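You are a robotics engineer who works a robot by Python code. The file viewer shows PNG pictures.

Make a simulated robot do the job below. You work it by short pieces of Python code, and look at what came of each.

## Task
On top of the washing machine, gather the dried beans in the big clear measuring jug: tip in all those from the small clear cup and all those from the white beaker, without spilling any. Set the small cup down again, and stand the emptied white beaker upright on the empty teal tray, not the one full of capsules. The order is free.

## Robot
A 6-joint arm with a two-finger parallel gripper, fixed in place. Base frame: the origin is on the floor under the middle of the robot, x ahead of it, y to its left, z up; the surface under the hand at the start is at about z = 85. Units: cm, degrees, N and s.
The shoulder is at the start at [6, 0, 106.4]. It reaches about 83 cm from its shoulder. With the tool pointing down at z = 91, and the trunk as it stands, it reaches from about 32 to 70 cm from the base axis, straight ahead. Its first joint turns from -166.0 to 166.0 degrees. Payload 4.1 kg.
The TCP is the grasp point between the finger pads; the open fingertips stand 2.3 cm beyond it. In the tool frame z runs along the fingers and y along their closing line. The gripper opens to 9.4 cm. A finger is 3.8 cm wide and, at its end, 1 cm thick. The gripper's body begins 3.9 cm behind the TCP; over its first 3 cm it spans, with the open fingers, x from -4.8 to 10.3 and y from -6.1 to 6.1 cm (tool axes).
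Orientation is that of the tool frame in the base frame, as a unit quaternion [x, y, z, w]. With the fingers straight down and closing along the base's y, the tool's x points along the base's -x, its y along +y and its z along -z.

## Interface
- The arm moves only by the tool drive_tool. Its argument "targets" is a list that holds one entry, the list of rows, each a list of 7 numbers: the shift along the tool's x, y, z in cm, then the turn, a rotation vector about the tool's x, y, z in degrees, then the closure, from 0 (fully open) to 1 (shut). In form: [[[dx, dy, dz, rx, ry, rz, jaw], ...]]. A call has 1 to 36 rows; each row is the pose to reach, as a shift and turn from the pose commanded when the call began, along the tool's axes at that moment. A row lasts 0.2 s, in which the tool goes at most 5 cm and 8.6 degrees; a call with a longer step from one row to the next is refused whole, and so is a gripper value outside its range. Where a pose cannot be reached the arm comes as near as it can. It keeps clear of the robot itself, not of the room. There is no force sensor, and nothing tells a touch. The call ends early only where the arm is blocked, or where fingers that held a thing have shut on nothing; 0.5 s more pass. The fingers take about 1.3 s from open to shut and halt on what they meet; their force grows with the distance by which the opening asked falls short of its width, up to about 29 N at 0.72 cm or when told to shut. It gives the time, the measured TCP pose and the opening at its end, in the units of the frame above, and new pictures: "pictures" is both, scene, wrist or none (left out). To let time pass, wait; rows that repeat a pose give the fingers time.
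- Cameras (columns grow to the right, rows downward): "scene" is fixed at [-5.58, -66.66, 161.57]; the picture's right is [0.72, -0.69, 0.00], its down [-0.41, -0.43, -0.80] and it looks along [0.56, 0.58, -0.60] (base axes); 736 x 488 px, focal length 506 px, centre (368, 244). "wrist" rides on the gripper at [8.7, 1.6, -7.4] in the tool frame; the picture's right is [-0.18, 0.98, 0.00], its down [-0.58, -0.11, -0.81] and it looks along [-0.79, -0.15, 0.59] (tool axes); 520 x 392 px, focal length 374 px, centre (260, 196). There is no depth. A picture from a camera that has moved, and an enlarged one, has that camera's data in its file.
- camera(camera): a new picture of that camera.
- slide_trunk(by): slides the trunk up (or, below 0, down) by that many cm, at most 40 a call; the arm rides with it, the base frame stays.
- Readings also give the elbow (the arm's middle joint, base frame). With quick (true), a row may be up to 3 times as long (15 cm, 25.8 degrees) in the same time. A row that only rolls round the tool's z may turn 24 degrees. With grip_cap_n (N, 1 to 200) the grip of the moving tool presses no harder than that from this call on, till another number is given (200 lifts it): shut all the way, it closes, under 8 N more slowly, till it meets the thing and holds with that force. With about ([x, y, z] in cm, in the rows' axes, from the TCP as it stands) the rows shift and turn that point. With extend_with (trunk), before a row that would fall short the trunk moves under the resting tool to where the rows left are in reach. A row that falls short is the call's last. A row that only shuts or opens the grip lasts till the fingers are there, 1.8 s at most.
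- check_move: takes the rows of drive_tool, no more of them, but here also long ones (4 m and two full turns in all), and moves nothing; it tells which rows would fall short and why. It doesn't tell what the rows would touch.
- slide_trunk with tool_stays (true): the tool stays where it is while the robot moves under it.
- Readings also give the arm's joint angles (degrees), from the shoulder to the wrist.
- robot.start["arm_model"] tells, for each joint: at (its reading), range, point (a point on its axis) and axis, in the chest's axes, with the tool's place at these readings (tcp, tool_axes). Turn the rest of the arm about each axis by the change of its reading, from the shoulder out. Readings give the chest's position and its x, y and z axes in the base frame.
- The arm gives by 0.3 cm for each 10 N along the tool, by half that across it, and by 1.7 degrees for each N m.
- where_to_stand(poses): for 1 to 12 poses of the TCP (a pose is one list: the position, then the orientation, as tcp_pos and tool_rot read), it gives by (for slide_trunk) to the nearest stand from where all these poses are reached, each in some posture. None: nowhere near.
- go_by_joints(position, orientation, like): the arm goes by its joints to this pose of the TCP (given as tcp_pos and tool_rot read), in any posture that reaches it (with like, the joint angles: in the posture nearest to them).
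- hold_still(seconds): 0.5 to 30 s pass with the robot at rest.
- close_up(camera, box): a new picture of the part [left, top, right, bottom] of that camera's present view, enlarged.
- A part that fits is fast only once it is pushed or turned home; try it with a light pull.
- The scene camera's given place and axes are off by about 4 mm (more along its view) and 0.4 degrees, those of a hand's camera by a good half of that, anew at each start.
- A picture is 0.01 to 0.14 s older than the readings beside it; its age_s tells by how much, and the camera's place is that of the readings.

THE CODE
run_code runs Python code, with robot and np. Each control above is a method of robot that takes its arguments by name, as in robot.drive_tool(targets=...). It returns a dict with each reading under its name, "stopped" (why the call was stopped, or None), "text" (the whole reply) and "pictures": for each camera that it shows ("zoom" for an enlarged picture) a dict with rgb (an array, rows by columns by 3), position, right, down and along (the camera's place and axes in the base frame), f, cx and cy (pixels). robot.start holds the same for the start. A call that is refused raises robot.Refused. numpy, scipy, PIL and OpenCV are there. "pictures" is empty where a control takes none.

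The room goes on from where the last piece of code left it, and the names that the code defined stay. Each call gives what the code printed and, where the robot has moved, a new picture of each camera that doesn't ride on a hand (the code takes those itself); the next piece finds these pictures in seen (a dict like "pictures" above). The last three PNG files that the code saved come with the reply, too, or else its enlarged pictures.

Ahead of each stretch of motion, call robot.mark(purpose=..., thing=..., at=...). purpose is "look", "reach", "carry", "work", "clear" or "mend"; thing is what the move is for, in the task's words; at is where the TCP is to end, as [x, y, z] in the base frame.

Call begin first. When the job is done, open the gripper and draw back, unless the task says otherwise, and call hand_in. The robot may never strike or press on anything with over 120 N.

Request:
begin()

```text
The code runs in /workdir/runs/start0.
t: 0.0
tcp_pos: [35.06, -9.45, 131.03]
tool_rot: [0.001, 1.0, 0.0, 0.0]
gripper_width: 9.42
joint angles: [18.0, -9.2, 0.0, 86.4, 0.0, 102.8, -18.0]
elbow: [4.69, 0.47, 138.11]
trunk travel left (down, up): [-49.4, 9.6]
chest position: [0.0, -0.0, 106.26]
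chest axes: [[1.0, 0.0, 0.0], [0.0, 1.0, 0.0], [0.0, 0.0, 1.0]]
at 0 s; pictures: scene
```

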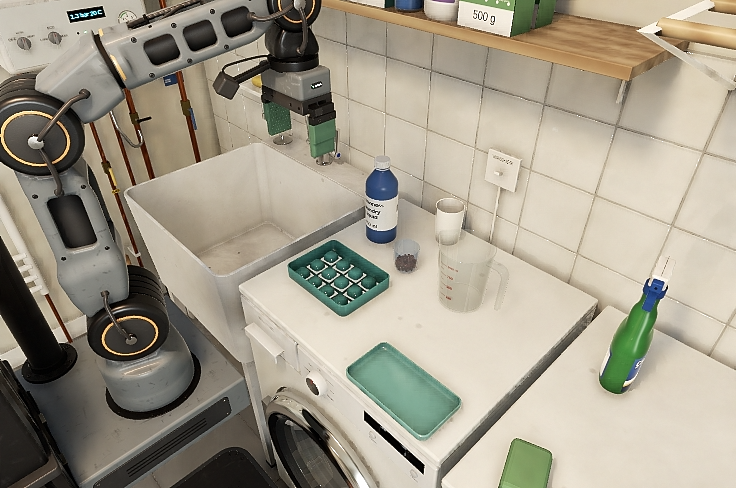

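```python
print(robot.start.keys())
print(robot.start['arm_model'])
print(robot.start['text'])
from PIL import Image
def save(p,name,scale=1):
    im=Image.fromarray(np.asarray(p['rgb']).astype(np.uint8))
    if scale!=1: im=im.resize((int(im.width*scale),int(im.height*scale)),Image.LANCZOS)
    im.save(name)
S=robot.start['pictures']['scene']
print({k:v for k,v in S.items() if k!='rgb'})
z1=robot.close_up(camera='scene',box=[350,170,550,330])['pictures']['zoom']; save(z1,'z1.png')
print({k:v for k,v in z1.items() if k!='rgb'},z1['rgb'].shape)
w0=robot.camera(camera='wrist')['pictures']['wrist']; save(w0,'w0.png',2)
print({k:v for k,v in w0.items() if k!='rgb'})
```

```text
dict_keys(['stopped', 'text', 't', 'tcp_pos', 'tool_rot', 'gripper_width', 'joint angles', 'elbow', 'trunk travel left (down, up)', 'chest position', 'chest axes', 'pictures', 'arm_model'])
{'at': [17.99, -9.2, 0.0, 86.38, 0.0, 102.82, -17.98], 'range': [[-164.0, 164.0], [-84.0, 118.0], [0.0, 0.0], [2.0, 147.0], [-164.0, 164.0], [-115.0, 115.0], [-172.0, 172.0]], 'point': [[6.0, 0.0, -16.08], [6.0, 0.0, 0.01], [4.58, 0.46, 9.25], [4.66, 0.43, 31.4], [13.89, -2.57, 37.32], [35.13, -9.46, 42.41], [35.13, -9.46, 35.41]], 'axis': [[0.0, 0.0, -1.0], [0.3088, 0.9511, 0.0], [0.0, 0.0, 0.0], [0.3088, 0.9511, 0.0], [0.9274, -0.3011, 0.2218], [0.3088, 0.9511, 0.0], [-0.0001, 0.0, -1.0]], 'slides': [False, False, False, False, False, False, False], 'tcp': [35.13, -9.46, 24.71], 'tool_axes': [[-1.0, 0.0001, 0.0001], [0.0001, 1.0, 0.0], [-0.0001, 0.0, -1.0]]}
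t: 0.0
tcp_pos: [35.06, -9.45, 131.03]
tool_rot: [0.001, 1.0, 0.0, 0.0]
gripper_width: 9.42
joint angles: [18.0, -9.2, 0.0, 86.4, 0.0, 102.8, -18.0]
elbow: [4.69, 0.47, 138.11]
trunk travel left (down, up): [-49.4, 9.6]
chest position: [0.0, -0.0, 106.26]
chest axes: [[1.0, 0.0, 0.0], [0.0, 1.0, 0.0], [0.0, 0.0, 1.0]]
{'position': array([ -5.58, -66.66, 161.57]), 'right': array([ 0.7207, -0.6932,  0.    ]), 'down': array([-0.4145, -0.4309, -0.8016]), 'along': array([ 0.5557,  0.5777, -0.5979]), 'f': 506.2, 'cx': 368.0, 'cy': 244.0, 'age_s': 0.095}
{'position': array([ -5.58, -66.66, 161.57]), 'right': array([ 0.7207, -0.6932,  0.    ]), 'down': array([-0.4145, -0.4309, -0.8016]), 'along': array([ 0.5557,  0.5777, -0.5979]), 'f': 1543.9, 'cx': 117.9, 'cy': 225.7, 'age_s': 0.095} (488, 736, 3)
{'position': array([ 26.49,  -7.74, 138.66]), 'right': array([1.849e-01, 9.828e-01, 4.000e-04]), 'down': array([ 0.5815, -0.1096,  0.8061]), 'along': array([ 0.7922, -0.1488, -0.5918]), 'f': 374.5, 'cx': 260.0, 'cy': 196.0, 'age_s': 0.044}
at 0 s; pictures: z1.png, w0.png
```

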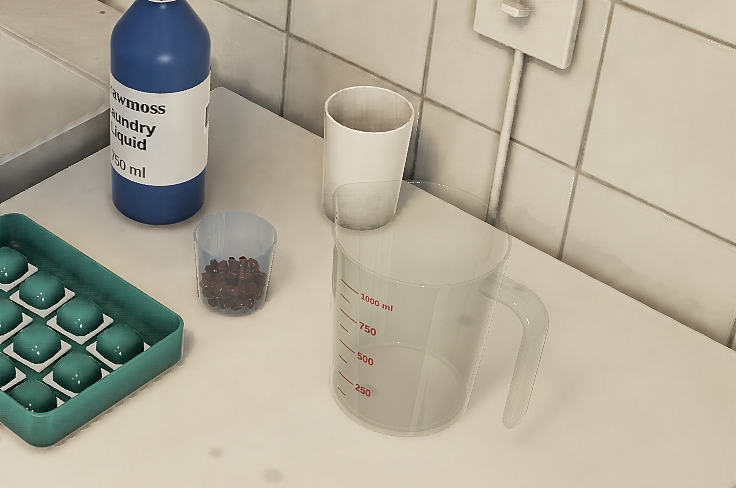

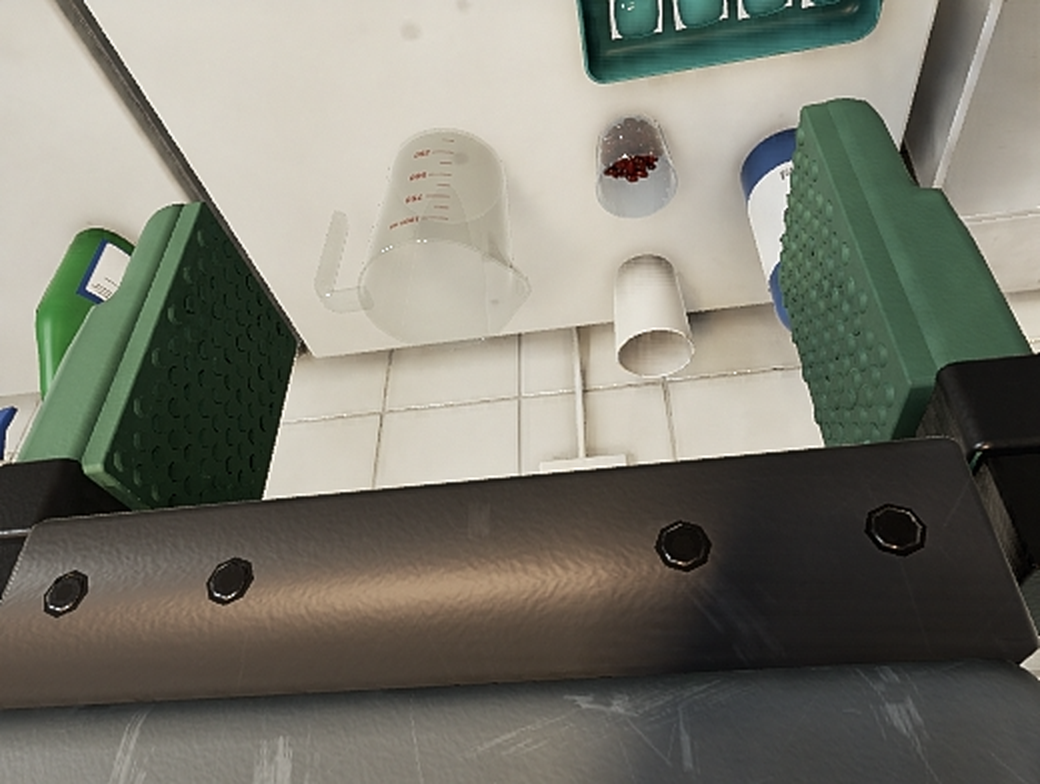

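```python
def zoom(cam,box,name):
    p=robot.close_up(camera=cam,box=box)['pictures']['zoom']; save(p,name); return p
zs1=zoom('scene',[375,220,450,280],'a.png')
zs2=zoom('scene',[410,190,500,255],'b.png')
zs3=zoom('scene',[410,220,550,320],'c.png')
for p in (zs1,zs2,zs3): print(p['rgb'].shape,p['f'],p['cx'],p['cy'])
```

```text
(488, 736, 3) 4117.1 6.1 195.2
(488, 736, 3) 3800.4 -285.2 405.4
(488, 736, 3) 2470.3 -178.6 117.1
at 0 s; pictures: a.png, b.png, c.png
```

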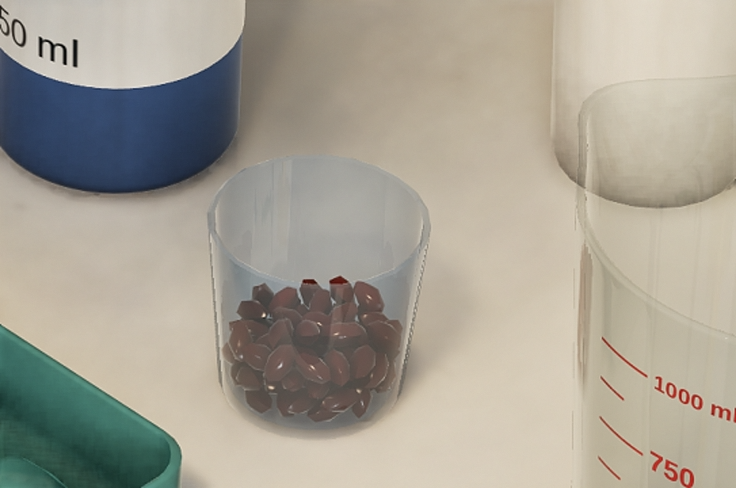

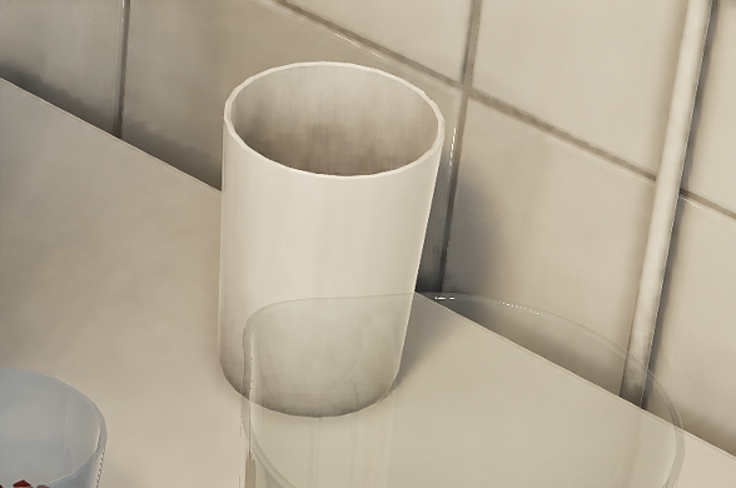

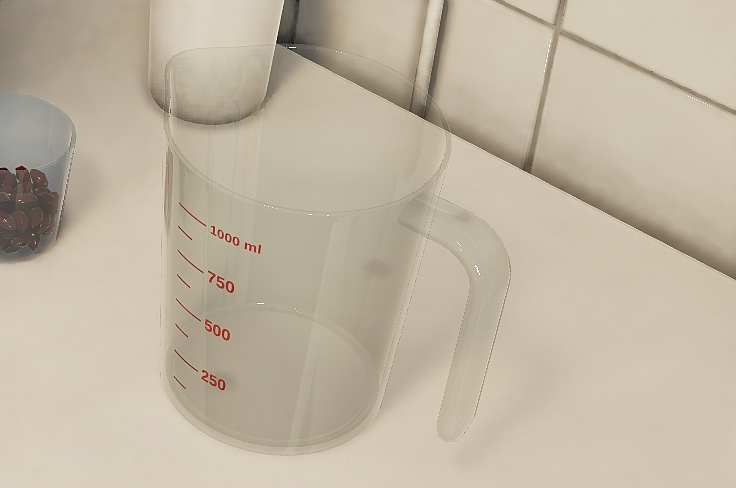

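```python
zw1=zoom('wrist',[275,45,365,115],'d.png')
zw2=zoom('wrist',[280,120,375,195],'e.png')
zw3=zoom('wrist',[140,55,290,180],'f.png')
for p in (zw1,zw2,zw3): print(p['rgb'].shape,p['f'],p['cx'],p['cy'])
```

```text
(392, 520, 3) 2097.3 -76.0 845.6
(392, 520, 3) 1957.4 -92.8 397.2
(392, 520, 3) 1174.5 401.1 442.2
at 0 s; pictures: d.png, e.png, f.png
```

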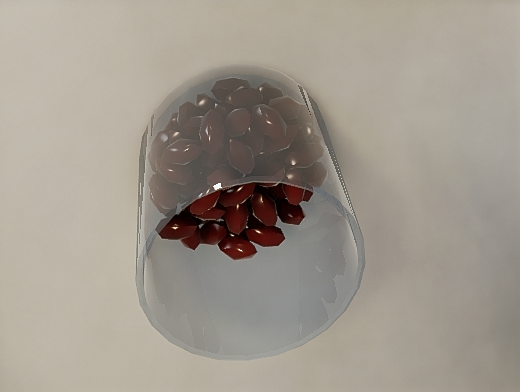

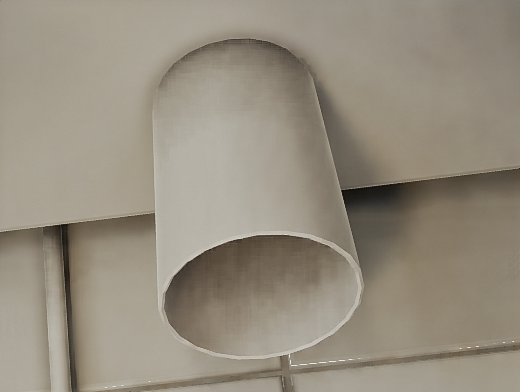

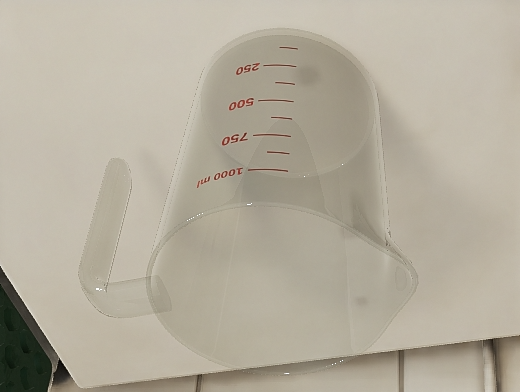

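```python
from scipy.optimize import least_squares
from scipy.spatial.transform import Rotation as Rot
from PIL import ImageDraw
def ray(p,u,v):
    d=p['along']+p['right']*(u-p['cx'])/p['f']+p['down']*(v-p['cy'])/p['f']; return np.array(p['position'],float),d/np.linalg.norm(d)
def onz(p,u,v,z):
    o,d=ray(p,u,v); return o+d*(z-o[2])/d[2]
def proj(p,X):
    X=np.atleast_2d(X)-p['position']; w=X@p['along']
    return np.c_[p['cx']+p['f']*(X@p['right'])/w,p['cy']+p['f']*(X@p['down'])/w]
def tri(*obs):
    A=np.zeros((3,3));b=np.zeros(3)
    for p,u,v in obs:
        o,d=ray(p,u,v);M=np.eye(3)-np.outer(d,d);A+=M;b+=M@o
    X=np.linalg.solve(A,b)
    return X,[round(float(np.linalg.norm(np.cross(X-ray(p,u,v)[0],ray(p,u,v)[1]))),2) for p,u,v in obs]
def fitc(obs,x0,z=None):
    def res(x):
        zz=x[2] if z is None else z
        return [np.linalg.norm(onz(p,u,v,zz)[:2]-x[:2])-x[3] for p,pts in obs for u,v in pts]+[0 if z is None else x[2]-z]
    r=least_squares(res,x0); return r.x.round(2),np.abs(r.fun).max().round(2)
cup_rim=[(zs1,[(208,217),(225,182),(270,159),(320,155),(370,166),(412,191),(431,225),(415,262),(370,283),(270,277),(228,252)]),(zw1,[(136,277),(150,235),(190,200),(250,178),(310,184),(350,213),(366,260),(350,308),(300,346),(240,360),(180,346),(148,318)])]
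print('cup rim',fitc(cup_rim,[58,-10,92,3]))
bk_rim=[(zs2,[(224,112),(240,85),(280,66),(325,61),(380,70),(425,94),(445,125),(432,154),(390,174),(340,180),(290,170),(245,146)]),(zw2,[(159,303),(175,268),(215,241),(270,230),(320,238),(352,258),(364,287),(350,322),(310,348),(250,360),(200,351),(170,330)])]
print('bk rim',fitc(bk_rim,[70,-10,95,3.5]))
jug_rim=[(zs3,[(450,140),(440,175),(400,203),(330,215),(260,203),(205,177),(180,151),(435,103),(390,68),(330,47)]),(zw3,[(147,275),(160,243),(200,215),(250,202),(310,208),(350,224),(160,320),(200,354),(260,373),(320,370),(360,352)])]
print('jug rim',fitc(jug_rim,[58,-25,100,6]))
print('cup base',fitc([(zs1,[(222,397),(245,422),(310,438),(370,426),(398,400)]),(zw1,[(152,115),(185,78),(235,63),(280,73),(305,95)])],[58,-10,85,2.5]))
print('bk base',fitc([(zs2,[(219,365),(235,392),(270,411),(320,418),(365,408),(392,388)]),(zw2,[(157,90),(180,58),(215,42),(250,39),(285,50),(310,72)])],[70,-10,85,2.5]))
print('jug base',fitc([(zs3,[(163,395),(185,425),(230,447),(290,455),(340,445),(375,420)]),(zw3,[(205,68),(230,42),(280,28),(325,34),(360,58),(376,85)])],[58,-25,85,5]))
```

```text
cup rim (array([65.2 , -5.76, 91.31,  3.14]), np.float64(0.19))
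bk rim (array([81.13, -5.38, 95.33,  3.55]), np.float64(0.18))
jug rim (array([ 65.85, -21.38,  99.81,   5.9 ]), np.float64(0.27))
cup base (array([-54087.51, -25397.43,     86.3 ,  59807.7 ]), np.float64(1.57))
bk base (array([-60508.48, -15895.73,     87.13,  62634.96]), np.float64(1.95))
jug base (array([-56263.57,  14328.34,    155.24,  58075.1 ]), np.float64(0.55))
at 0 s; pictures: none, as the robot has not moved
```

```python
cb=[(zs1,[(222,397),(245,422),(310,438),(370,426),(398,400)]),(zw1,[(152,115),(185,78),(235,63),(280,73),(305,95)])]
bb=[(zs2,[(219,365),(235,392),(270,411),(320,418),(365,408),(392,388)]),(zw2,[(157,90),(180,58),(215,42),(250,39),(285,50),(310,72)])]
jb=[(zs3,[(163,395),(185,425),(230,447),(290,455),(340,445),(375,420)]),(zw3,[(205,68),(230,42),(280,28),(325,34),(360,58),(376,85)])]
for o,x0 in ((cb,[65,-6,85,2.5]),(bb,[81,-5,85,3]),(jb,[66,-21,85,5])):
    print(fitc(o,x0),fitc(o,x0,85),fitc(o[:1],x0,85),fitc(o[1:],x0,85))
for o,x0 in ((cup_rim,[65,-6,91.3,2.5]),(bk_rim,[81,-5,95.3,3]),(jug_rim,[66,-21,99.8,5])):
    print(fitc(o[:1],x0,x0[2]),fitc(o[1:],x0,x0[2]))
print('stain',tri((z1,272,476),(w0,411/2,31/2)),tri((z1,215,452),(w0,463/2,5/2)))
print('1000 line',tri((zs3,206,226),(zw3,248,170)),tri((zs3,197,371),(zw3,263,66)))
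print('corner',tri((S,598,299),(w0,314/2,357/2)))
for n,uv in dict(c1=(238,287),c2=(598,299),c3=(438,466),bottle=(381,232),gb=(615,381)).items(): print(n,onz(S,*uv,85).round(1))
zt=zoom('scene',[330,330,480,450],'a.png')
zc=zoom('scene',[270,140,450,330],'b.png')
save(S,'c.png',2)
```

```text
(array([65.04, -5.86, 85.68,  2.7 ]), np.float64(0.1)) (array([65.36, -5.66, 85.  ,  2.52]), np.float64(0.32)) (array([65.74, -5.31, 85.  ,  2.73]), np.float64(0.05)) (array([65.17, -5.8 , 85.  ,  2.48]), np.float64(0.01))
(array([81.12, -5.41, 85.5 ,  3.01]), np.float64(0.1)) (array([81.51, -5.24, 85.  ,  2.9 ]), np.float64(0.22)) (array([81.74, -5.04, 85.  ,  3.  ]), np.float64(0.05)) (array([81.5 , -5.38, 85.  ,  2.99]), np.float64(0.07))
(array([ 65.88, -21.34,  85.71,   5.11]), np.float64(0.13)) (array([ 66.16, -21.27,  85.  ,   4.87]), np.float64(0.32)) (array([ 66.62, -20.92,  85.  ,   5.18]), np.float64(0.1)) (array([ 66.19, -21.46,  85.  ,   5.04]), np.float64(0.06))
(array([65.32, -5.76, 91.3 ,  3.12]), np.float64(0.09)) (array([65.12, -5.73, 91.3 ,  3.15]), np.float64(0.05))
(array([81.29, -5.36, 95.3 ,  3.54]), np.float64(0.08)) (array([81.05, -5.37, 95.3 ,  3.57]), np.float64(0.07))
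(array([ 66.03, -21.43,  99.8 ,   5.87]), np.float64(0.1)) (array([ 65.7 , -21.35,  99.8 ,   5.9 ]), np.float64(0.09))
stain (array([ 52.94335589, -20.76112129,  85.40691614]), [0.1, 0.1]) (array([ 51.77228651, -16.57643072,  85.48861363]), [0.09, 0.09])
1000 line (array([ 60.06452793, -21.06348919,  97.48782652]), [0.07, 0.07]) (array([ 60.59713583, -21.11630404,  89.16165203]), [0.07, 0.07])
corner (array([ 87.01703395, -42.75517411,  85.60129233]), [0.22, 0.22])
c1 [33. 16. 85.]
c2 [ 88.1 -42.5  85. ]
c3 [ 32.6 -43.   85. ]
bottle [71.7  8.7 85. ]
gb [ 69.1 -55.1  85. ]
at 0 s; pictures: a.png, b.png, c.png
```

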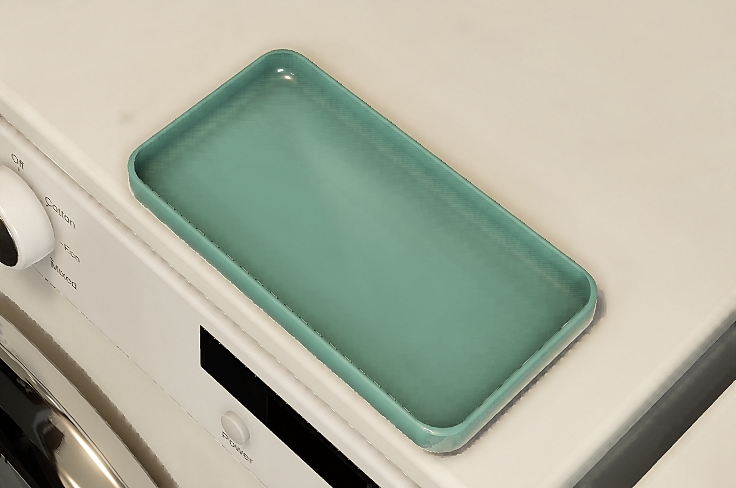

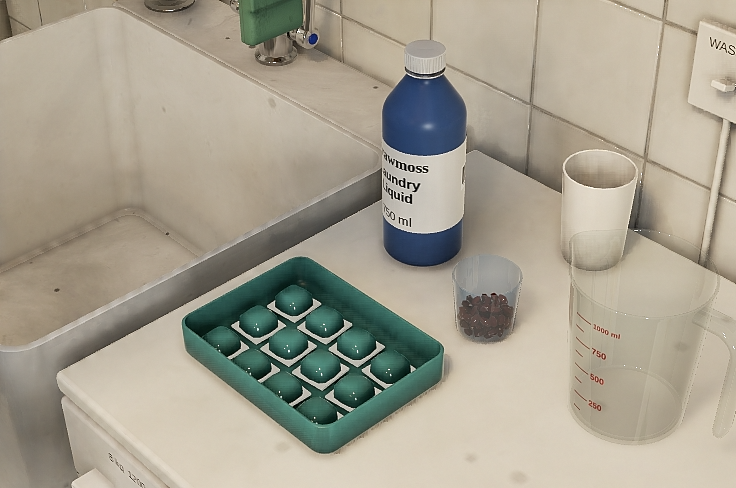

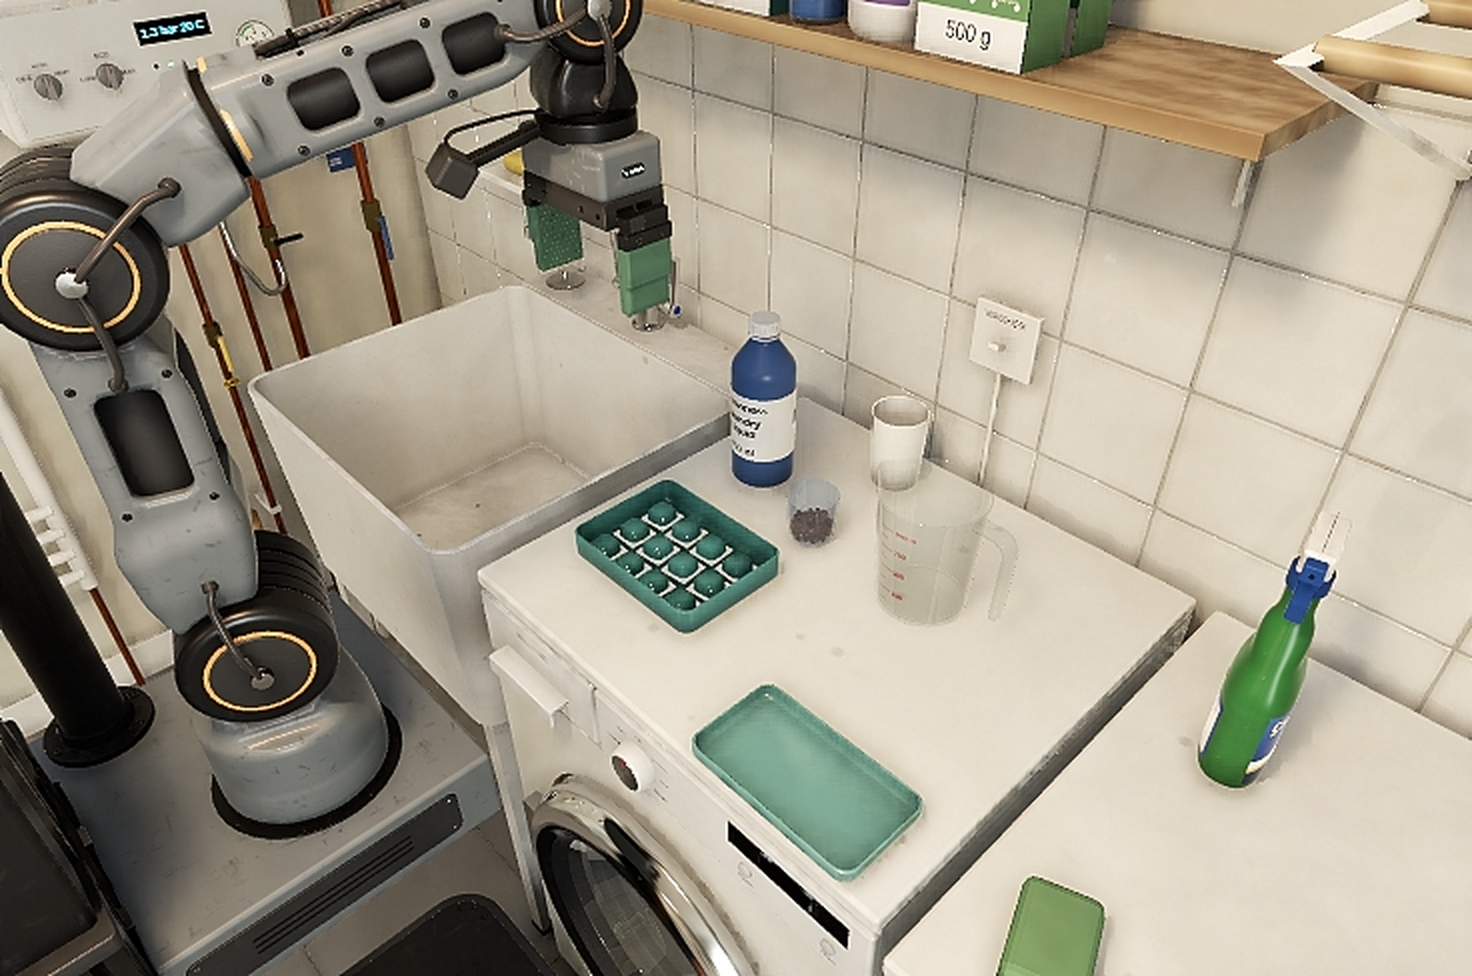

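```python
ZT=85.4
print('empty tray rim')
for uv in [(128,165),(280,49),(598,290),(440,437)]: print(onz(zt,*uv,ZT+1.8).round(1))
print('bottom', onz(zt,440,453,ZT).round(1), onz(zt,133,197,ZT).round(1))
print('caps tray'); 
print(onz(zc,323,453,ZT).round(1))
for h in (3,3.5,4):
    print(h,[onz(zc,*uv,ZT+h).round(1) for uv in [(182,322),(300,256),(444,350),(323,430)]])
print(tri((zc,444,350),(w0,592/2,78/2)),tri((zc,300,256),(w0,880/2,33/2)))
print('bottle',fitc([(zc,[(385,246),(398,260),(422,266),(448,261),(461,248)])],[71,8,85.4,4],ZT))
for z in (104,105,106,107): print(onz(zc,425,47,z).round(1))
print('spout',tri((zs3,173,57),(zw3,418,280)))
print('handle',tri((zs3,450,441),(zw3,118,158)))
print('socket',tri((z1,563,67),(w0,540/2,462/2)),tri((z1,473,32),(w0,626/2,455/2)))
def onx(p,u,v,x):
    o,d=ray(p,u,v); return o+d*(x-o[0])/d[0]
for x in (90,92): print('shelf back',onx(S,688,42,x).round(1),onx(S,619,103,x).round(1))
for z in (138,140,142): print('shelf front', onz(S,630,80,z).round(1),onz(S,325,7,z).round(1))
zg=zoom('scene',[190,0,390,180],'a.png')
```

```text
empty tray rim
[ 33.6 -20.1  87.2]
[ 43.5 -19.9  87.2]
[ 43.6 -38.9  87.2]
[ 33.5 -38.9  87.2]
bottom [ 33.9 -38.7  85.4] [ 33.5 -20.5  85.4]
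caps tray
[43.6 -7.8 85.4]
3 [array([43.5, 10.9, 88.4]), array([57.6, 11.2, 88.4]), array([57.6, -8. , 88.4]), array([43.4, -8.1, 88.4])]
3.5 [array([43.2, 10.4, 88.9]), array([57.1, 10.6, 88.9]), array([57.1, -8.4, 88.9]), array([43.1, -8.5, 88.9])]
4 [array([42.8,  9.8, 89.4]), array([56.7, 10.1, 89.4]), array([56.7, -8.8, 89.4]), array([42.7, -8.9, 89.4])]
(array([57.09372703, -8.2321565 , 88.70533479]), [0.16, 0.16]) (array([57.9751978 , 11.81356645, 87.76515411]), [0.12, 0.12])
bottle (array([70.53,  7.44, 85.4 ,  3.86]), np.float64(0.02))
[ 74.9  12.  104. ]
[ 73.5  10.6 105. ]
[ 72.1   9.2 106. ]
[ 70.7   7.9 107. ]
spout (array([ 65.91185951, -14.33532737,  99.78264717]), [0.06, 0.06])
handle (array([ 65.49832144, -30.77689326,  88.3556033 ]), [0.17, 0.17])
socket (array([ 88.44447385, -17.38396993, 101.25989123]), [0.15, 0.15]) (array([ 88.70012225,  -9.10140128, 101.01382274]), [0.05, 0.05])
shelf back [ 90.  -41.4 139. ] [ 90.  -33.8 126.8]
shelf back [ 92.  -40.8 138.5] [ 92.  -33.1 126. ]
shelf front [ 68.5 -41.7 138. ] [ 67.3  22.1 138. ]
shelf front [ 62.2 -43.8 140. ] [ 61.1  14.6 140. ]
shelf front [ 55.9 -45.9 142. ] [ 55.   7. 142.]
at 0 s; pictures: a.png
```

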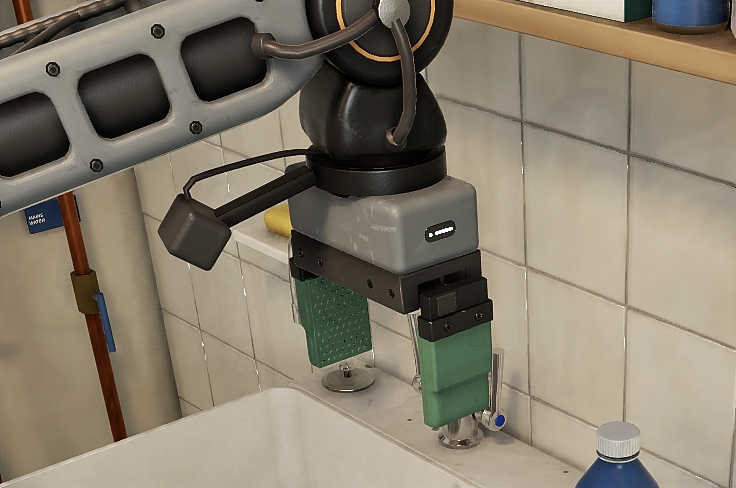

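```python
AM=robot.start['arm_model']
q0=np.array(AM['at']);PT=np.array(AM['point']);AX=np.array(AM['axis']);RG=np.array(AM['range'])
JI=[0,1,3,4,5,6]
def fk(q,ch=106.26):
    R=np.eye(3);t=np.zeros(3);pts={}
    for i in JI:
        pts[i]=R@PT[i]+t+[0,0,ch]
        Ri=Rot.from_rotvec(AX[i]/np.linalg.norm(AX[i])*np.radians(q[i]-q0[i])).as_matrix()
        t=R@(PT[i]-Ri@PT[i])+t;R=R@Ri
    return R@np.array(AM['tcp'])+t+[0,0,ch],R@np.array(AM['tool_axes']).T,pts
def ik(p,R,qs,ch=106.26):
    def res(x):
        q=np.zeros(7);q[JI]=x;pp,RR,_=fk(q,ch)
        return np.r_[pp-p,20*Rot.from_matrix(RR@R.T).as_rotvec()]
    r=least_squares(res,np.clip(np.array(qs)[JI],RG[JI,0]+.01,RG[JI,1]-.01),bounds=(RG[JI,0],RG[JI,1]))
    q=np.zeros(7);q[JI]=r.x;return q,np.linalg.norm(r.fun)
def pose(r): return np.array(r['tcp_pos'],float),Rot.from_quat(r['tool_rot']).as_matrix()
import itertools
def boxc(c,ax,h): return np.array([np.array(c)+np.array(ax).T@(np.array(s)*h) for s in itertools.product((-1,1),repeat=3)])
camax=np.array([[-0.18,0.98,0],[-0.58,-0.11,-0.81],[-0.79,-0.15,0.59]])
BOX={'cam':(np.array([8.7,1.6,-7.4])-1.3*camax[2],camax,np.array([1.6,1.5,1.3])),
 'rail':([0,0,-5.0],np.eye(3),np.array([2.3,6.0,1.1])),
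 'body':([0,0,-7.7],np.eye(3),np.array([2.4,6.0,1.6])),
 'f1':([0,5.3,-0.8],np.eye(3),np.array([1.9,0.6,3.1])),'f2':([0,-5.3,-0.8],np.eye(3),np.array([1.9,0.6,3.1]))}
p,R=pose(robot.start)
im=Image.fromarray(zg['rgb']).resize((1472,976),Image.LANCZOS);d=ImageDraw.Draw(im)
for k,b in BOX.items():
    C=proj(zg,boxc(*b)@R.T+p)*2
    for i in range(8):
        for j in (1,2,4):
            if not i&j: d.line([tuple(C[i]),tuple(C[i|j])],fill='red')
for z,r in ((-9.5,3.5),(-13,3.7)):
    a=np.linspace(0,6.29,40);C=proj(zg,np.c_[r*np.cos(a),r*np.sin(a),0*a+z]@R.T+p)*2;d.line([tuple(c) for c in C],fill='yellow')
for y in (-3.5,3.5):
    C=proj(zg,np.c_[4*np.cos(a),0*a+y,-17.7+4*np.sin(a)]@R.T+p)*2;d.line([tuple(c) for c in C],fill='cyan')
im.save('a.png')
```

```text
at 0 s; pictures: a.png
```

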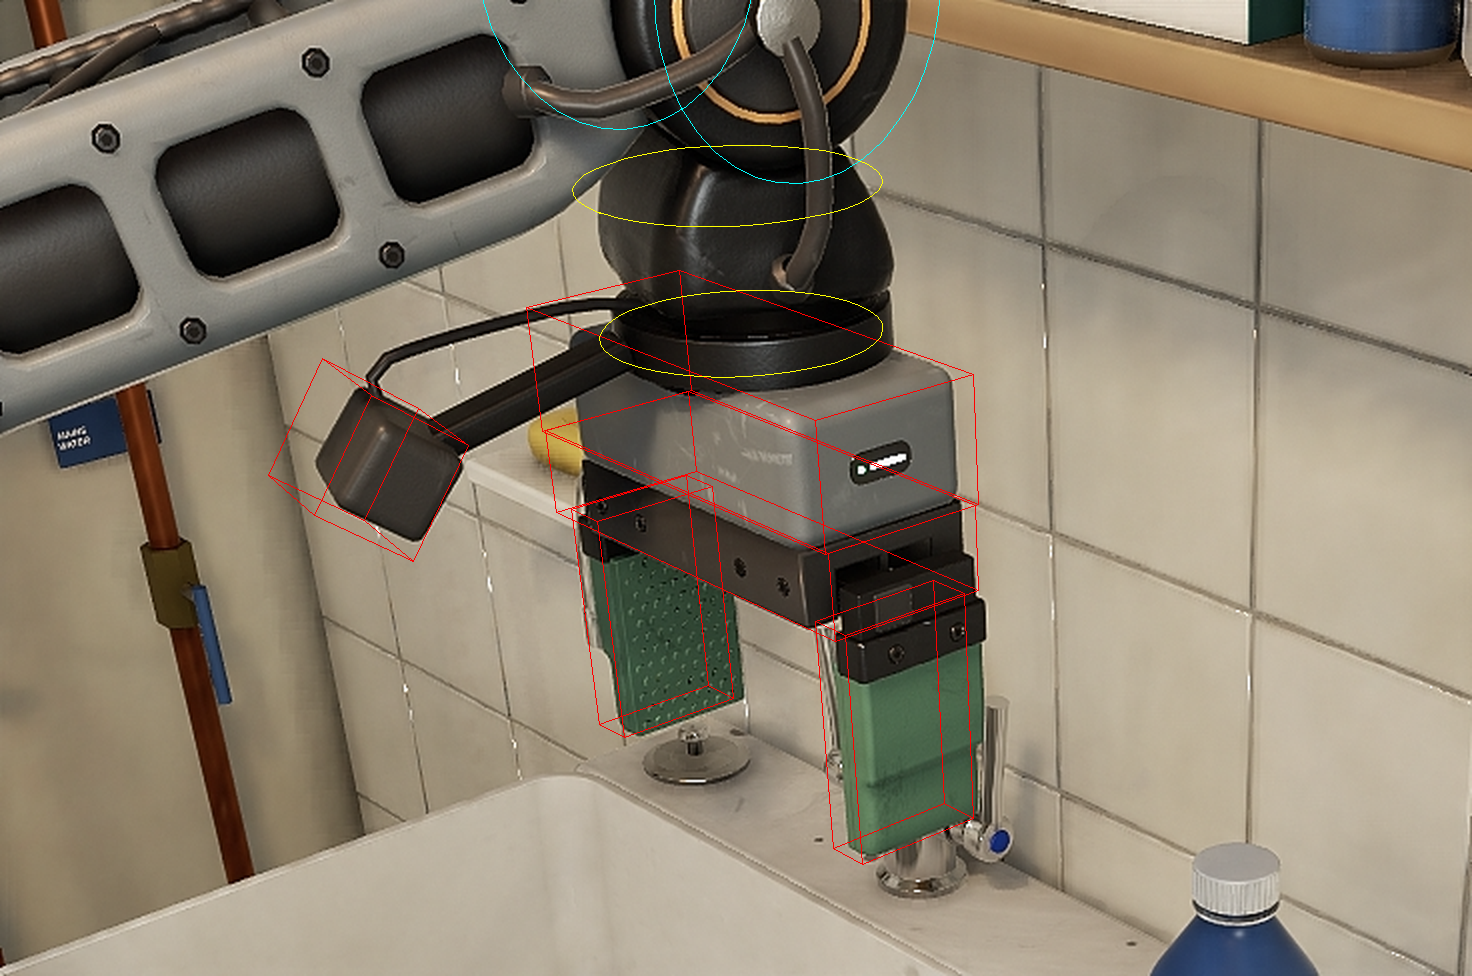

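```python
def Rz(a): return Rot.from_euler('z',a,degrees=True).as_matrix()
def Ry(a): return Rot.from_euler('y',a,degrees=True).as_matrix()
def RG_(th,yaw=0):
    s,c=np.sin(np.radians(th)),np.cos(np.radians(th))
    return Rz(yaw)@np.array([[-s,0,-c],[0,1,0],[c,0,-s]]).T
def boxpts(c,ax,h,st=0.6):
    g=[np.linspace(-x,x,max(2,int(2*x/st)+1)) for x in h]
    G=np.array(list(itertools.product(*g)));G=G[(np.abs(G)>=np.array(h)-1e-6).any(1)]
    return np.array(c)+G@np.array(ax)
def cyl(r0,r1,z0,z1,n=36):
    a=np.linspace(0,2*np.pi,n,endpoint=False)
    return np.vstack([np.c_[(r0+(r1-r0)*t)*np.cos(a),(r0+(r1-r0)*t)*np.sin(a),0*a+z0+(z1-z0)*t] for t in np.linspace(0,1,int(abs(z1-z0)/.5)+2)])
I3=np.eye(3)
def gpts(w):
    return {'cam':boxpts(*BOX['cam']),'body':boxpts([0,0,-6.6],I3,[2.5,6.1,2.7]),'spec':boxpts([-3.6,0,-5.4],I3,[1.2,3,1.5]),
     'fing':np.vstack([boxpts([0,s*(w/2+.7),-0.8],I3,[1.9,.7,3.1]) for s in (1,-1)]),'wrist':np.vstack([cyl(3.8,3.8,-9.3,-13),cyl(5,5,-13,-22)])}
OB={'cup':dict(c=np.array([65.15,-5.75]),top=91.3,r0=2.65,r1=3.14),'bk':dict(c=np.array([81.1,-5.4]),top=95.3,r0=3.0,r1=3.55),
    'jug':dict(c=np.array([65.85,-21.4]),top=99.8,r0=5.1,r1=5.95),'spout':dict(c=np.array([65.9,-15.8]),top=99.8,r0=.1,r1=1.5),
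    'handle':dict(c=np.array([65.5,-29.5]),top=99,r0=2.5,r1=2.5),'bottle':dict(c=np.array([70.5,7.5]),top=107.2,r0=3.9,r1=3.9)}
def dcyl(P,o):
    r=o['r0']+(o['r1']-o['r0'])*np.clip((P[:,2]-ZT)/(o['top']-ZT),0,1)
    a=np.linalg.norm(P[:,:2]-o['c'],axis=1)-r;b=P[:,2]-o['top']
    return (np.hypot(np.maximum(a,0),np.maximum(b,0))+np.minimum(np.maximum(a,b),0)).min()
def dbox(P,lo,hi):
    q=np.maximum(np.array(lo)-P,P-np.array(hi));return (np.linalg.norm(np.maximum(q,0),axis=1)+np.minimum(q.max(1),0)).min()
BX={'caps':([43,-8.5,80],[57.5,11.5,88.8]),'wall':([88.3,-100,0],[120,100,200]),'shelf':([67,-43,134],[95,50,170]),'table':([32,-100,0],[88,17,ZT]),'spray':([63,-62,80],[75,-49,115])}
def clear(path,G,skip=(),n=5):
    out={}
    for i,(p,R) in enumerate(path):
        for k,P in G.items():
            W=P@R.T+p
            for o in list(OB)+list(BX):
                if o in skip or (k,o) in skip: continue
                d=dcyl(W,OB[o]) if o in OB else dbox(W,*BX[o])
                if d<out.get((k,o),(99,))[0]: out[(k,o)]=(round(float(d),2),i)
    return sorted(out.items(),key=lambda x:x[1])[:n]
def joints(path,q,ch=106.26,every=3):
    for i,(p,R) in enumerate(path):
        q,e=ik(p,R,q,ch)
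        if i%every==0 or e>.05 or i==len(path)-1: print(i,p.round(1),q[JI].round(0),round(e,2))
    return q
def held(o,pg,Rg):
    # vessel frame (origin rim centre, z up) in the tool frame
    return dict(t=Rg.T@(np.r_[o['c'],o['top']]-pg),R=Rg.T,r=o['r1'],r0=o['r0'],h=o['top']-ZT)
def vpts(H): return cyl(H['r0'],H['r'],-H['h'],0)@H['R'].T+H['t']
def tilt(H,R): return np.degrees(np.arccos(np.clip((R@H['R'])[2,2],-1,1)))
def pourpose(H,T,hz,al=-143,psi=-28,back=2.0):
    Rv=Rz(al)@Ry(T)@Rz(-psi);R=Rv@H['R'].T
    lip=H['t']+H['R']@(Rz(psi)@[H['r'],0,0])
    L=np.r_[OB['jug']['c'],OB['jug']['top']+hz]-back*(Rz(al)@[1,0,0])
    return L-R@lip,R
pgc=np.array([65.1,-5.75,89.6]);Rgc=RG_(60)
pgb=np.array([80.6,-5.4,93.4]);Rgb=RG_(55,-3)
for nm,pg,Rg in (('cup',pgc,Rgc),('bk',pgb,Rgb)):
    H=held(OB[nm],pg,Rg);print(nm,'palm z',vpts(H)[:,2].min().round(2),'rim centre',H['t'].round(2),clear([(pg,Rg)],gpts(9.4),n=7))
    q=joints([(pg,Rg)],q0)
    G=gpts(2*H['r']);G['v']=vpts(H)
    for T in (45,55,65,75,90,105,120,130,140):
        pp=pourpose(H,T,3.0);q,e=ik(*pp,q)
        print(T,pp[0].round(1),pp[1][:,2].round(2),q[JI].round(0),round(e,2),clear([pp],G,skip=(nm,),n=3))
```

```text
cup palm z -3.02 rim centre [-0.89  0.   -1.45] [(('body', 'cup'), (0.88, 0)), (('cam', 'caps'), (1.23, 0)), (('fing', 'table'), (1.26, 0)), (('fing', 'cup'), (1.58, 0)), (('spec', 'cup'), (2.88, 0)), (('body', 'spout'), (3.03, 0)), (('fing', 'spout'), (3.15, 0))]
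0 [65.1 -5.8 89.6] [  7.  44.  91.  12.  15. -18.] 0.0
45 [ 70.2 -18.1 103.8] [ 0.38 -0.01 -0.92] [ 17.  51.  51.   7.  57. 100.] 0.0 [(('v', 'jug'), (-0.17, 0)), (('fing', 'jug'), (0.06, 0)), (('fing', 'spout'), (0.18, 0))]
55 [ 70.  -18.2 104.4] [ 0.51  0.09 -0.86] [20. 46. 59. 20. 49. 92.] 0.0 [(('fing', 'jug'), (0.27, 0)), (('fing', 'spout'), (0.35, 0)), (('v', 'jug'), (0.6, 0))]
65 [ 69.7 -18.4 105. ] [ 0.62  0.17 -0.77] [22. 43. 66. 36. 43. 80.] 0.0 [(('fing', 'jug'), (0.56, 0)), (('fing', 'spout'), (0.63, 0)), (('v', 'jug'), (1.46, 0))]
75 [ 69.4 -18.7 105.4] [ 0.72  0.25 -0.65] [24. 42. 72. 54. 40. 65.] 0.0 [(('fing', 'jug'), (0.92, 0)), (('fing', 'spout'), (1.02, 0)), (('v', 'jug'), (2.25, 0))]
90 [ 68.8 -19.2 106. ] [ 0.83  0.33 -0.44] [28. 41. 79. 82. 43. 42.] 0.0 [(('fing', 'jug'), (1.58, 0)), (('fing', 'spout'), (1.72, 0)), (('spec', 'jug'), (2.83, 0))]
105 [ 68.1 -19.7 106.3] [ 0.9   0.38 -0.2 ] [ 30.  43.  83. 103.  53.  26.] 0.0 [(('spec', 'jug'), (1.78, 0)), (('fing', 'jug'), (2.34, 0)), (('body', 'jug'), (2.37, 0))]
120 [ 67.3 -20.2 106.4] [0.92 0.4  0.05] [ 31.  46.  85. 117.  66.  18.] 0.0 [(('spec', 'jug'), (0.66, 0)), (('body', 'jug'), (1.58, 0)), (('wrist', 'jug'), (2.7, 0))]
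130 [ 66.8 -20.6 106.3] [0.9  0.38 0.22] [ 31.  50.  85. 125.  76.  15.] 0.0 [(('spec', 'jug'), (-0.41, 0)), (('body', 'jug'), (0.84, 0)), (('wrist', 'jug'), (1.34, 0))]
140 [ 66.4 -21.  106.1] [0.86 0.35 0.38] [ 31.  54.  84. 132.  85.  14.] 0.0 [(('spec', 'jug'), (-1.37, 0)), (('body', 'jug'), (0.03, 0)), (('wrist', 'jug'), (0.63, 0))]
bk palm z -3.3 rim centre [-1.5   0.03 -1.27] [(('body', 'bk'), (0.61, 0)), (('fing', 'bk'), (1.13, 0)), (('cam', 'cup'), (1.55, 0)), (('spec', 'bk'), (2.67, 0)), (('body', 'bottle'), (3.21, 0)), (('wrist', 'bottle'), (3.52, 0)), (('fing', 'wall'), (4.51, 0))]
0 [80.6 -5.4 93.4] [ 4. 74. 29.  1. 43. -2.] 0.0
45 [ 70.6 -17.5 104.3] [ 0.31 -0.07 -0.95] [ 15.  54.  43.   1.  64. 108.] 0.0 [(('v', 'jug'), (-0.23, 0)), (('fing', 'jug'), (0.6, 0)), (('fing', 'spout'), (0.6, 0))]
55 [ 70.4 -17.7 105. ] [ 0.44  0.03 -0.9 ] [ 18.  48.  54.  12.  54. 102.] 0.0 [(('v', 'jug'), (0.47, 0)), (('fing', 'jug'), (0.88, 0)), (('fing', 'spout'), (0.88, 0))]
65 [ 70.  -18.  105.6] [ 0.56  0.12 -0.82] [20. 44. 62. 26. 46. 92.] 0.0 [(('fing', 'jug'), (1.22, 0)), (('fing', 'spout'), (1.22, 0)), (('v', 'jug'), (1.33, 0))]
75 [ 69.6 -18.3 106.2] [ 0.67  0.2  -0.71] [23. 41. 69. 43. 41. 78.] 0.0 [(('fing', 'jug'), (1.62, 0)), (('fing', 'spout'), (1.62, 0)), (('v', 'jug'), (2.13, 0))]
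90 [ 68.8 -18.9 106.8] [ 0.8   0.3  -0.52] [26. 40. 77. 72. 41. 54.] 0.0 [(('fing', 'jug'), (2.29, 0)), (('fing', 'spout'), (2.3, 0)), (('v', 'jug'), (3.0, 0))]
105 [ 67.9 -19.5 107.1] [ 0.89  0.36 -0.29] [29. 40. 83. 96. 49. 35.] 0.0 [(('v', 'jug'), (3.0, 0)), (('fing', 'jug'), (3.01, 0)), (('fing', 'spout'), (3.02, 0))]
120 [ 67.  -20.2 107.2] [ 0.92  0.39 -0.04] [ 31.  43.  86. 113.  61.  24.] 0.0 [(('spec', 'jug'), (2.0, 0)), (('v', 'jug'), (3.0, 0)), (('body', 'jug'), (3.01, 0))]
130 [ 66.4 -20.7 107.1] [0.91 0.39 0.13] [ 32.  46.  87. 121.  71.  20.] 0.0 [(('spec', 'jug'), (0.92, 0)), (('body', 'jug'), (2.38, 0)), (('v', 'jug'), (3.0, 0))]
140 [ 65.8 -21.1 106.8] [0.88 0.36 0.29] [ 32.  50.  86. 128.  80.  18.] 0.0 [(('spec', 'jug'), (-0.22, 0)), (('body', 'jug'), (1.62, 0)), (('wrist', 'jug'), (1.87, 0))]
at 0 s; pictures: none, as the robot has not moved
```

```python
from scipy.spatial.transform import Slerp
from scipy.special import comb
CMD=[np.array(robot.start['tcp_pos'],float),pose(robot.start)[1]]
QN=[np.array(robot.start['joint angles'])]
def bez(P,n=120):
    P=np.array(P,float);k=len(P)-1;s=np.linspace(0,1,n)[:,None]
    return sum(comb(k,i)*s**i*(1-s)**(k-i)*P[i] for i in range(k+1))
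def sm(x): x=np.clip(x,0,1);return x*x*(3-2*x)
def seg(P,Ra,Rb,s0=0,s1=1,n=120,smooth=True):
    s=np.clip((np.linspace(0,1,n)-s0)/(s1-s0),0,1)
    Rs=Slerp([0,1],Rot.from_matrix([Ra,Rb]))(sm(s) if smooth else s).as_matrix()
    return list(zip(bez(P,n),Rs))
def timed(path,v=15,w=30,ramp=0.6):
    P=np.array([p for p,_ in path]);Rs=Rot.from_matrix([R for _,R in path])
    c=np.maximum(np.linalg.norm(np.diff(P,axis=0),axis=1)/v,np.degrees((Rs[:-1].inv()*Rs[1:]).magnitude())/w)+1e-7
    c=np.r_[0,np.cumsum(c)];n=int(np.ceil((c[-1]+ramp)/.2));T=n*.2
    t=np.linspace(0,T,n*20+1);vel=np.minimum(sm(t/ramp),sm((T-t)/ramp));s=np.r_[0,np.cumsum((vel[1:]+vel[:-1])/2)];s=np.minimum((s/s[-1]*c[-1])[20::20],c[-1])
    return list(zip(np.array([np.interp(s,c,P[:,i]) for i in range(3)]).T,Slerp(c,Rs)(s).as_matrix()))
def rows(path,jaw):
    p0,R0=CMD;J=np.broadcast_to(jaw,len(path))
    return [[float(x) for x in np.r_[R0.T@(p-p0),np.degrees(Rot.from_matrix(R0.T@R).as_rotvec()),j]] for (p,R),j in zip(path,J)]
def go(path,jaw,pictures=None,**kw):
    J=np.broadcast_to(jaw,len(path))
    for i in range(0,len(path),36):
        part=path[i:i+36];k=dict(kw)
        if pictures and i+36>=len(path):k['pictures']=pictures
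        r=robot.drive_tool(targets=[rows(part,J[i:i+36])],**k)
        CMD[0],CMD[1]=part[-1];p,R=pose(r);QN[0]=np.array(r['joint angles'])
        print('t',r['t'],'rows',len(part),'tcp',p,'err',(p-CMD[0]).round(2),np.degrees(Rot.from_matrix(R@CMD[1].T).as_rotvec()).round(1),'w',r['gripper_width'],'q',r['joint angles'],'chest',r['chest position'][2],'stopped',r['stopped'])
        if r['stopped']: print(r['text']);raise RuntimeError('stopped')
    return r
pre=pgc-6*Rgc[:,2]
path=timed(seg([CMD[0],CMD[0]+[10,2,-4],pre-14*Rgc[:,2],pre],CMD[1],Rgc,0,.85),v=20)
joints(path,QN[0]);print(clear(path,gpts(9.4)))
ck=robot.check_move(targets=[rows(path,0)]);print(ck['text'])
print(robot.where_to_stand(poses=[list(map(float,np.r_[pgb,Rot.from_matrix(Rgb).as_quat()])),list(map(float,np.r_[pgc,Rot.from_matrix(Rgc).as_quat()]))])['text'])
```

```text
0 [ 35.4  -9.4 130.9] [ 18.  -9.  86.   0. 103. -18.] 0.0
3 [ 42.6  -8.  125.3] [ 13.  -3.  90.   1.  87. -13.] 0.0
6 [ 49.5  -6.9 116.3] [ 10.   2. 101.   4.  58. -12.] 0.0
9 [ 55.5  -6.1 106.5] [  8.  13. 107.   7.  32. -14.] 0.0
12 [61.  -5.8 96.8] [  7.  30. 101.  11.  19. -16.] 0.0
14 [62.1 -5.8 94.8] [  7.  34.  99.  11.  18. -17.] 0.0
[(('fing', 'cup'), (2.45, 14)), (('fing', 'spout'), (3.16, 14)), (('body', 'spout'), (3.87, 14)), (('fing', 'jug'), (4.0, 14)), (('body', 'jug'), (4.26, 14))]
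every row is in reach
by: None
at 0 s; pictures: scene
```

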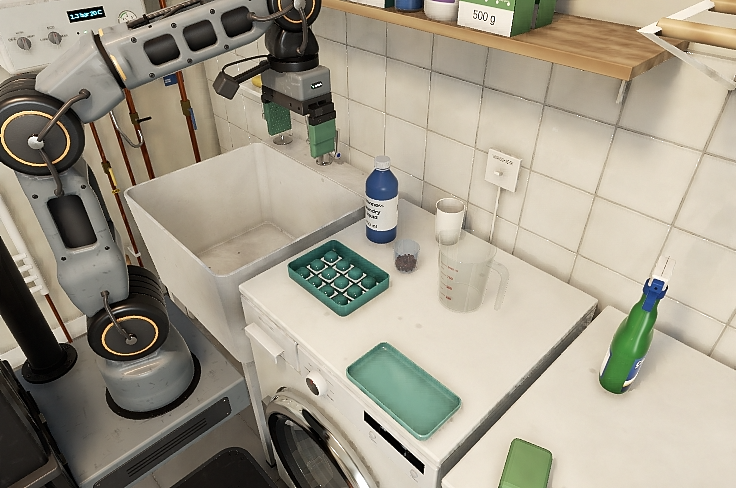

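```python
def wts(*PR): return robot.where_to_stand(poses=[list(map(float,np.r_[p,Rot.from_matrix(R).as_quat()])) for p,R in PR])['text']
print('cup',wts((pgc,Rgc)),robot.check_move(targets=[rows([(pre,Rgc),(pgc,Rgc)],0)])['text'])
for th in (58,55,53,51,49,47,45,40):
    R=RG_(th,-3)
    print(th,ik(pgb,R,q0)[0].round(0),wts((pgb,R)),robot.check_move(targets=[rows([(pgb-8*R[:,2],R),(pgb,R)],0)])['text'],clear([(pgb,R)],gpts(9.4),n=3))
```

```text
cup by: 0.0 every row is in reach
58 [ 4. 82.  0. 13.  1. 53. -2.] by: None every row is in reach [(('body', 'bk'), (0.73, 0)), (('fing', 'bk'), (1.13, 0)), (('cam', 'cup'), (2.2, 0))]
55 [ 4. 74.  0. 29.  1. 43. -2.] by: None every row is in reach [(('body', 'bk'), (0.61, 0)), (('fing', 'bk'), (1.13, 0)), (('cam', 'cup'), (1.55, 0))]
53 [ 4. 71.  0. 34.  1. 38. -2.] by: None every row is in reach [(('body', 'bk'), (0.55, 0)), (('cam', 'cup'), (1.1, 0)), (('fing', 'bk'), (1.14, 0))]
51 [ 4. 69.  0. 38.  2. 33. -2.] by: None every row is in reach [(('body', 'bk'), (0.51, 0)), (('cam', 'cup'), (0.6, 0)), (('fing', 'bk'), (1.14, 0))]
49 [ 4. 68.  0. 42.  2. 29. -3.] by: None every row is in reach [(('cam', 'cup'), (0.11, 0)), (('body', 'bk'), (0.5, 0)), (('fing', 'bk'), (1.14, 0))]
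47 [ 4. 67.  0. 45.  2. 25. -3.] by: None every row is in reach [(('cam', 'cup'), (-0.38, 0)), (('body', 'bk'), (0.53, 0)), (('fing', 'bk'), (1.14, 0))]
45 [ 4. 66.  0. 48.  3. 22. -3.] by: None every row is in reach [(('cam', 'cup'), (-0.75, 0)), (('body', 'bk'), (0.44, 0)), (('fing', 'bk'), (1.13, 0))]
40 [ 4. 64.  0. 53.  5. 13. -6.] by: 0.0 every row is in reach [(('cam', 'cup'), (-0.83, 0)), (('body', 'bk'), (0.36, 0)), (('fing', 'bk'), (1.13, 0))]
at 0 s; pictures: scene
```

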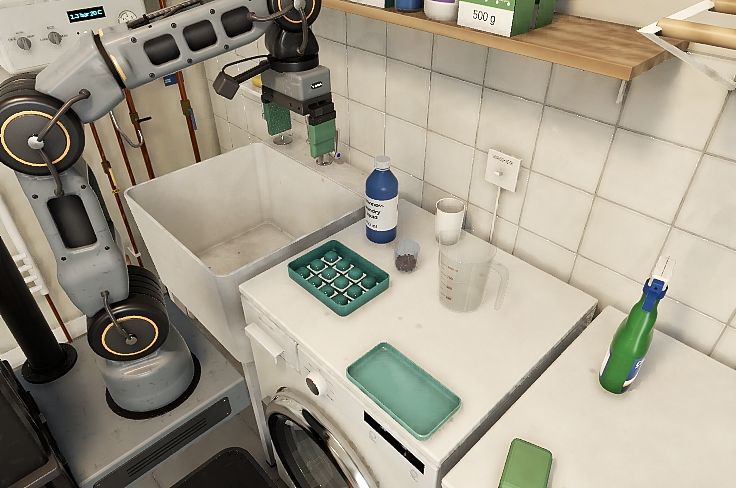

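```python
robot.mark(purpose='reach',thing='small clear cup',at=[float(x) for x in pgc])
r=go(path,0,pictures='wrist')
w1=r['pictures']['wrist']
def overlay(p,name,sc=2,extra=()):
    im=Image.fromarray(p['rgb']);im=im.resize((im.width*sc,im.height*sc),Image.LANCZOS);d=ImageDraw.Draw(im)
    a=np.linspace(0,2*np.pi,24,endpoint=False)
    L=[np.c_[o['c'][0]+r_*np.cos(a),o['c'][1]+r_*np.sin(a),0*a+z] for o in (OB['cup'],OB['bk'],OB['jug']) for z,r_ in ((ZT,o['r0']),(o['top'],o['r1']))]
    for P in L+list(extra):
        for u,v in proj(p,P)*sc: d.ellipse([u-1.5,v-1.5,u+1.5,v+1.5],fill='magenta')
    im.save(name)
overlay(w1,'a.png')
```

```text
t 3.4 rows 15 tcp [62.31 -5.69 94.86] err [0.21 0.06 0.06] [0.1 0.1 0.1] w 9.42 q [6.9, 34.0, 0.0, 98.3, 11.2, 18.3, -16.6] chest 106.26 stopped None
at 3 s; pictures: scene, a.png
```

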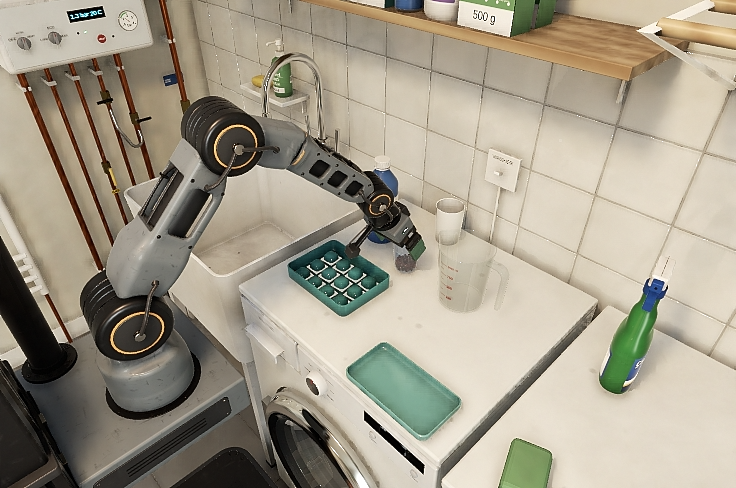

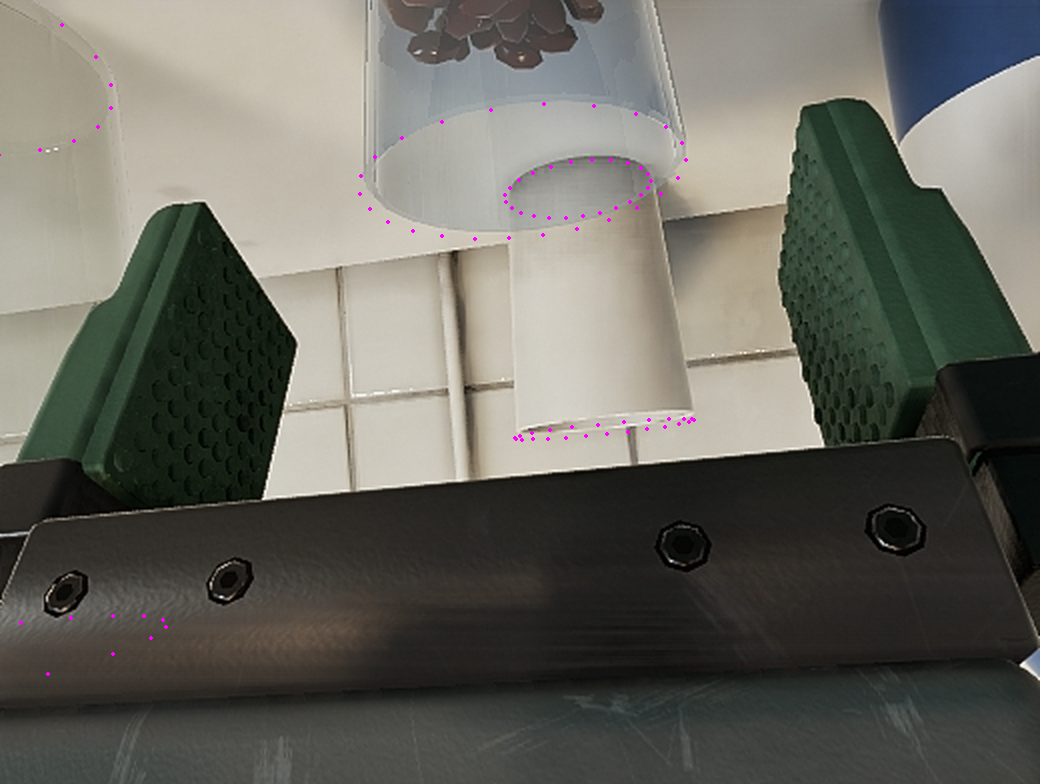

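```python
OB['cup']['top']=91.2;OB['bk']['top']=95.1;OB['cup']['c']=np.array([65.25,-5.73]);ZT=85.3
pgc=np.array([65.05,-5.78,89.45])
path=timed(seg([CMD[0],pgc],CMD[1],Rgc),v=8,ramp=.4)
J=list(np.linspace(0,.08,len(path)))+[1,1]
r=go(path+[path[-1]]*2,J,pictures='wrist',grip_cap_n=16)
w2=r['pictures']['wrist'];overlay(w2,'a.png')
z=zoom('scene',[330,180,510,300],'b.png')
```

```text
t 6.5 rows 8 tcp [65.11 -5.8  89.36] err [ 0.06 -0.02 -0.09] [0.1 0.1 0.1] w 6.24 q [6.5, 44.3, 0.0, 91.0, 12.2, 15.3, -17.3] chest 106.26 stopped None
at 7 s; pictures: scene, a.png, b.png
```

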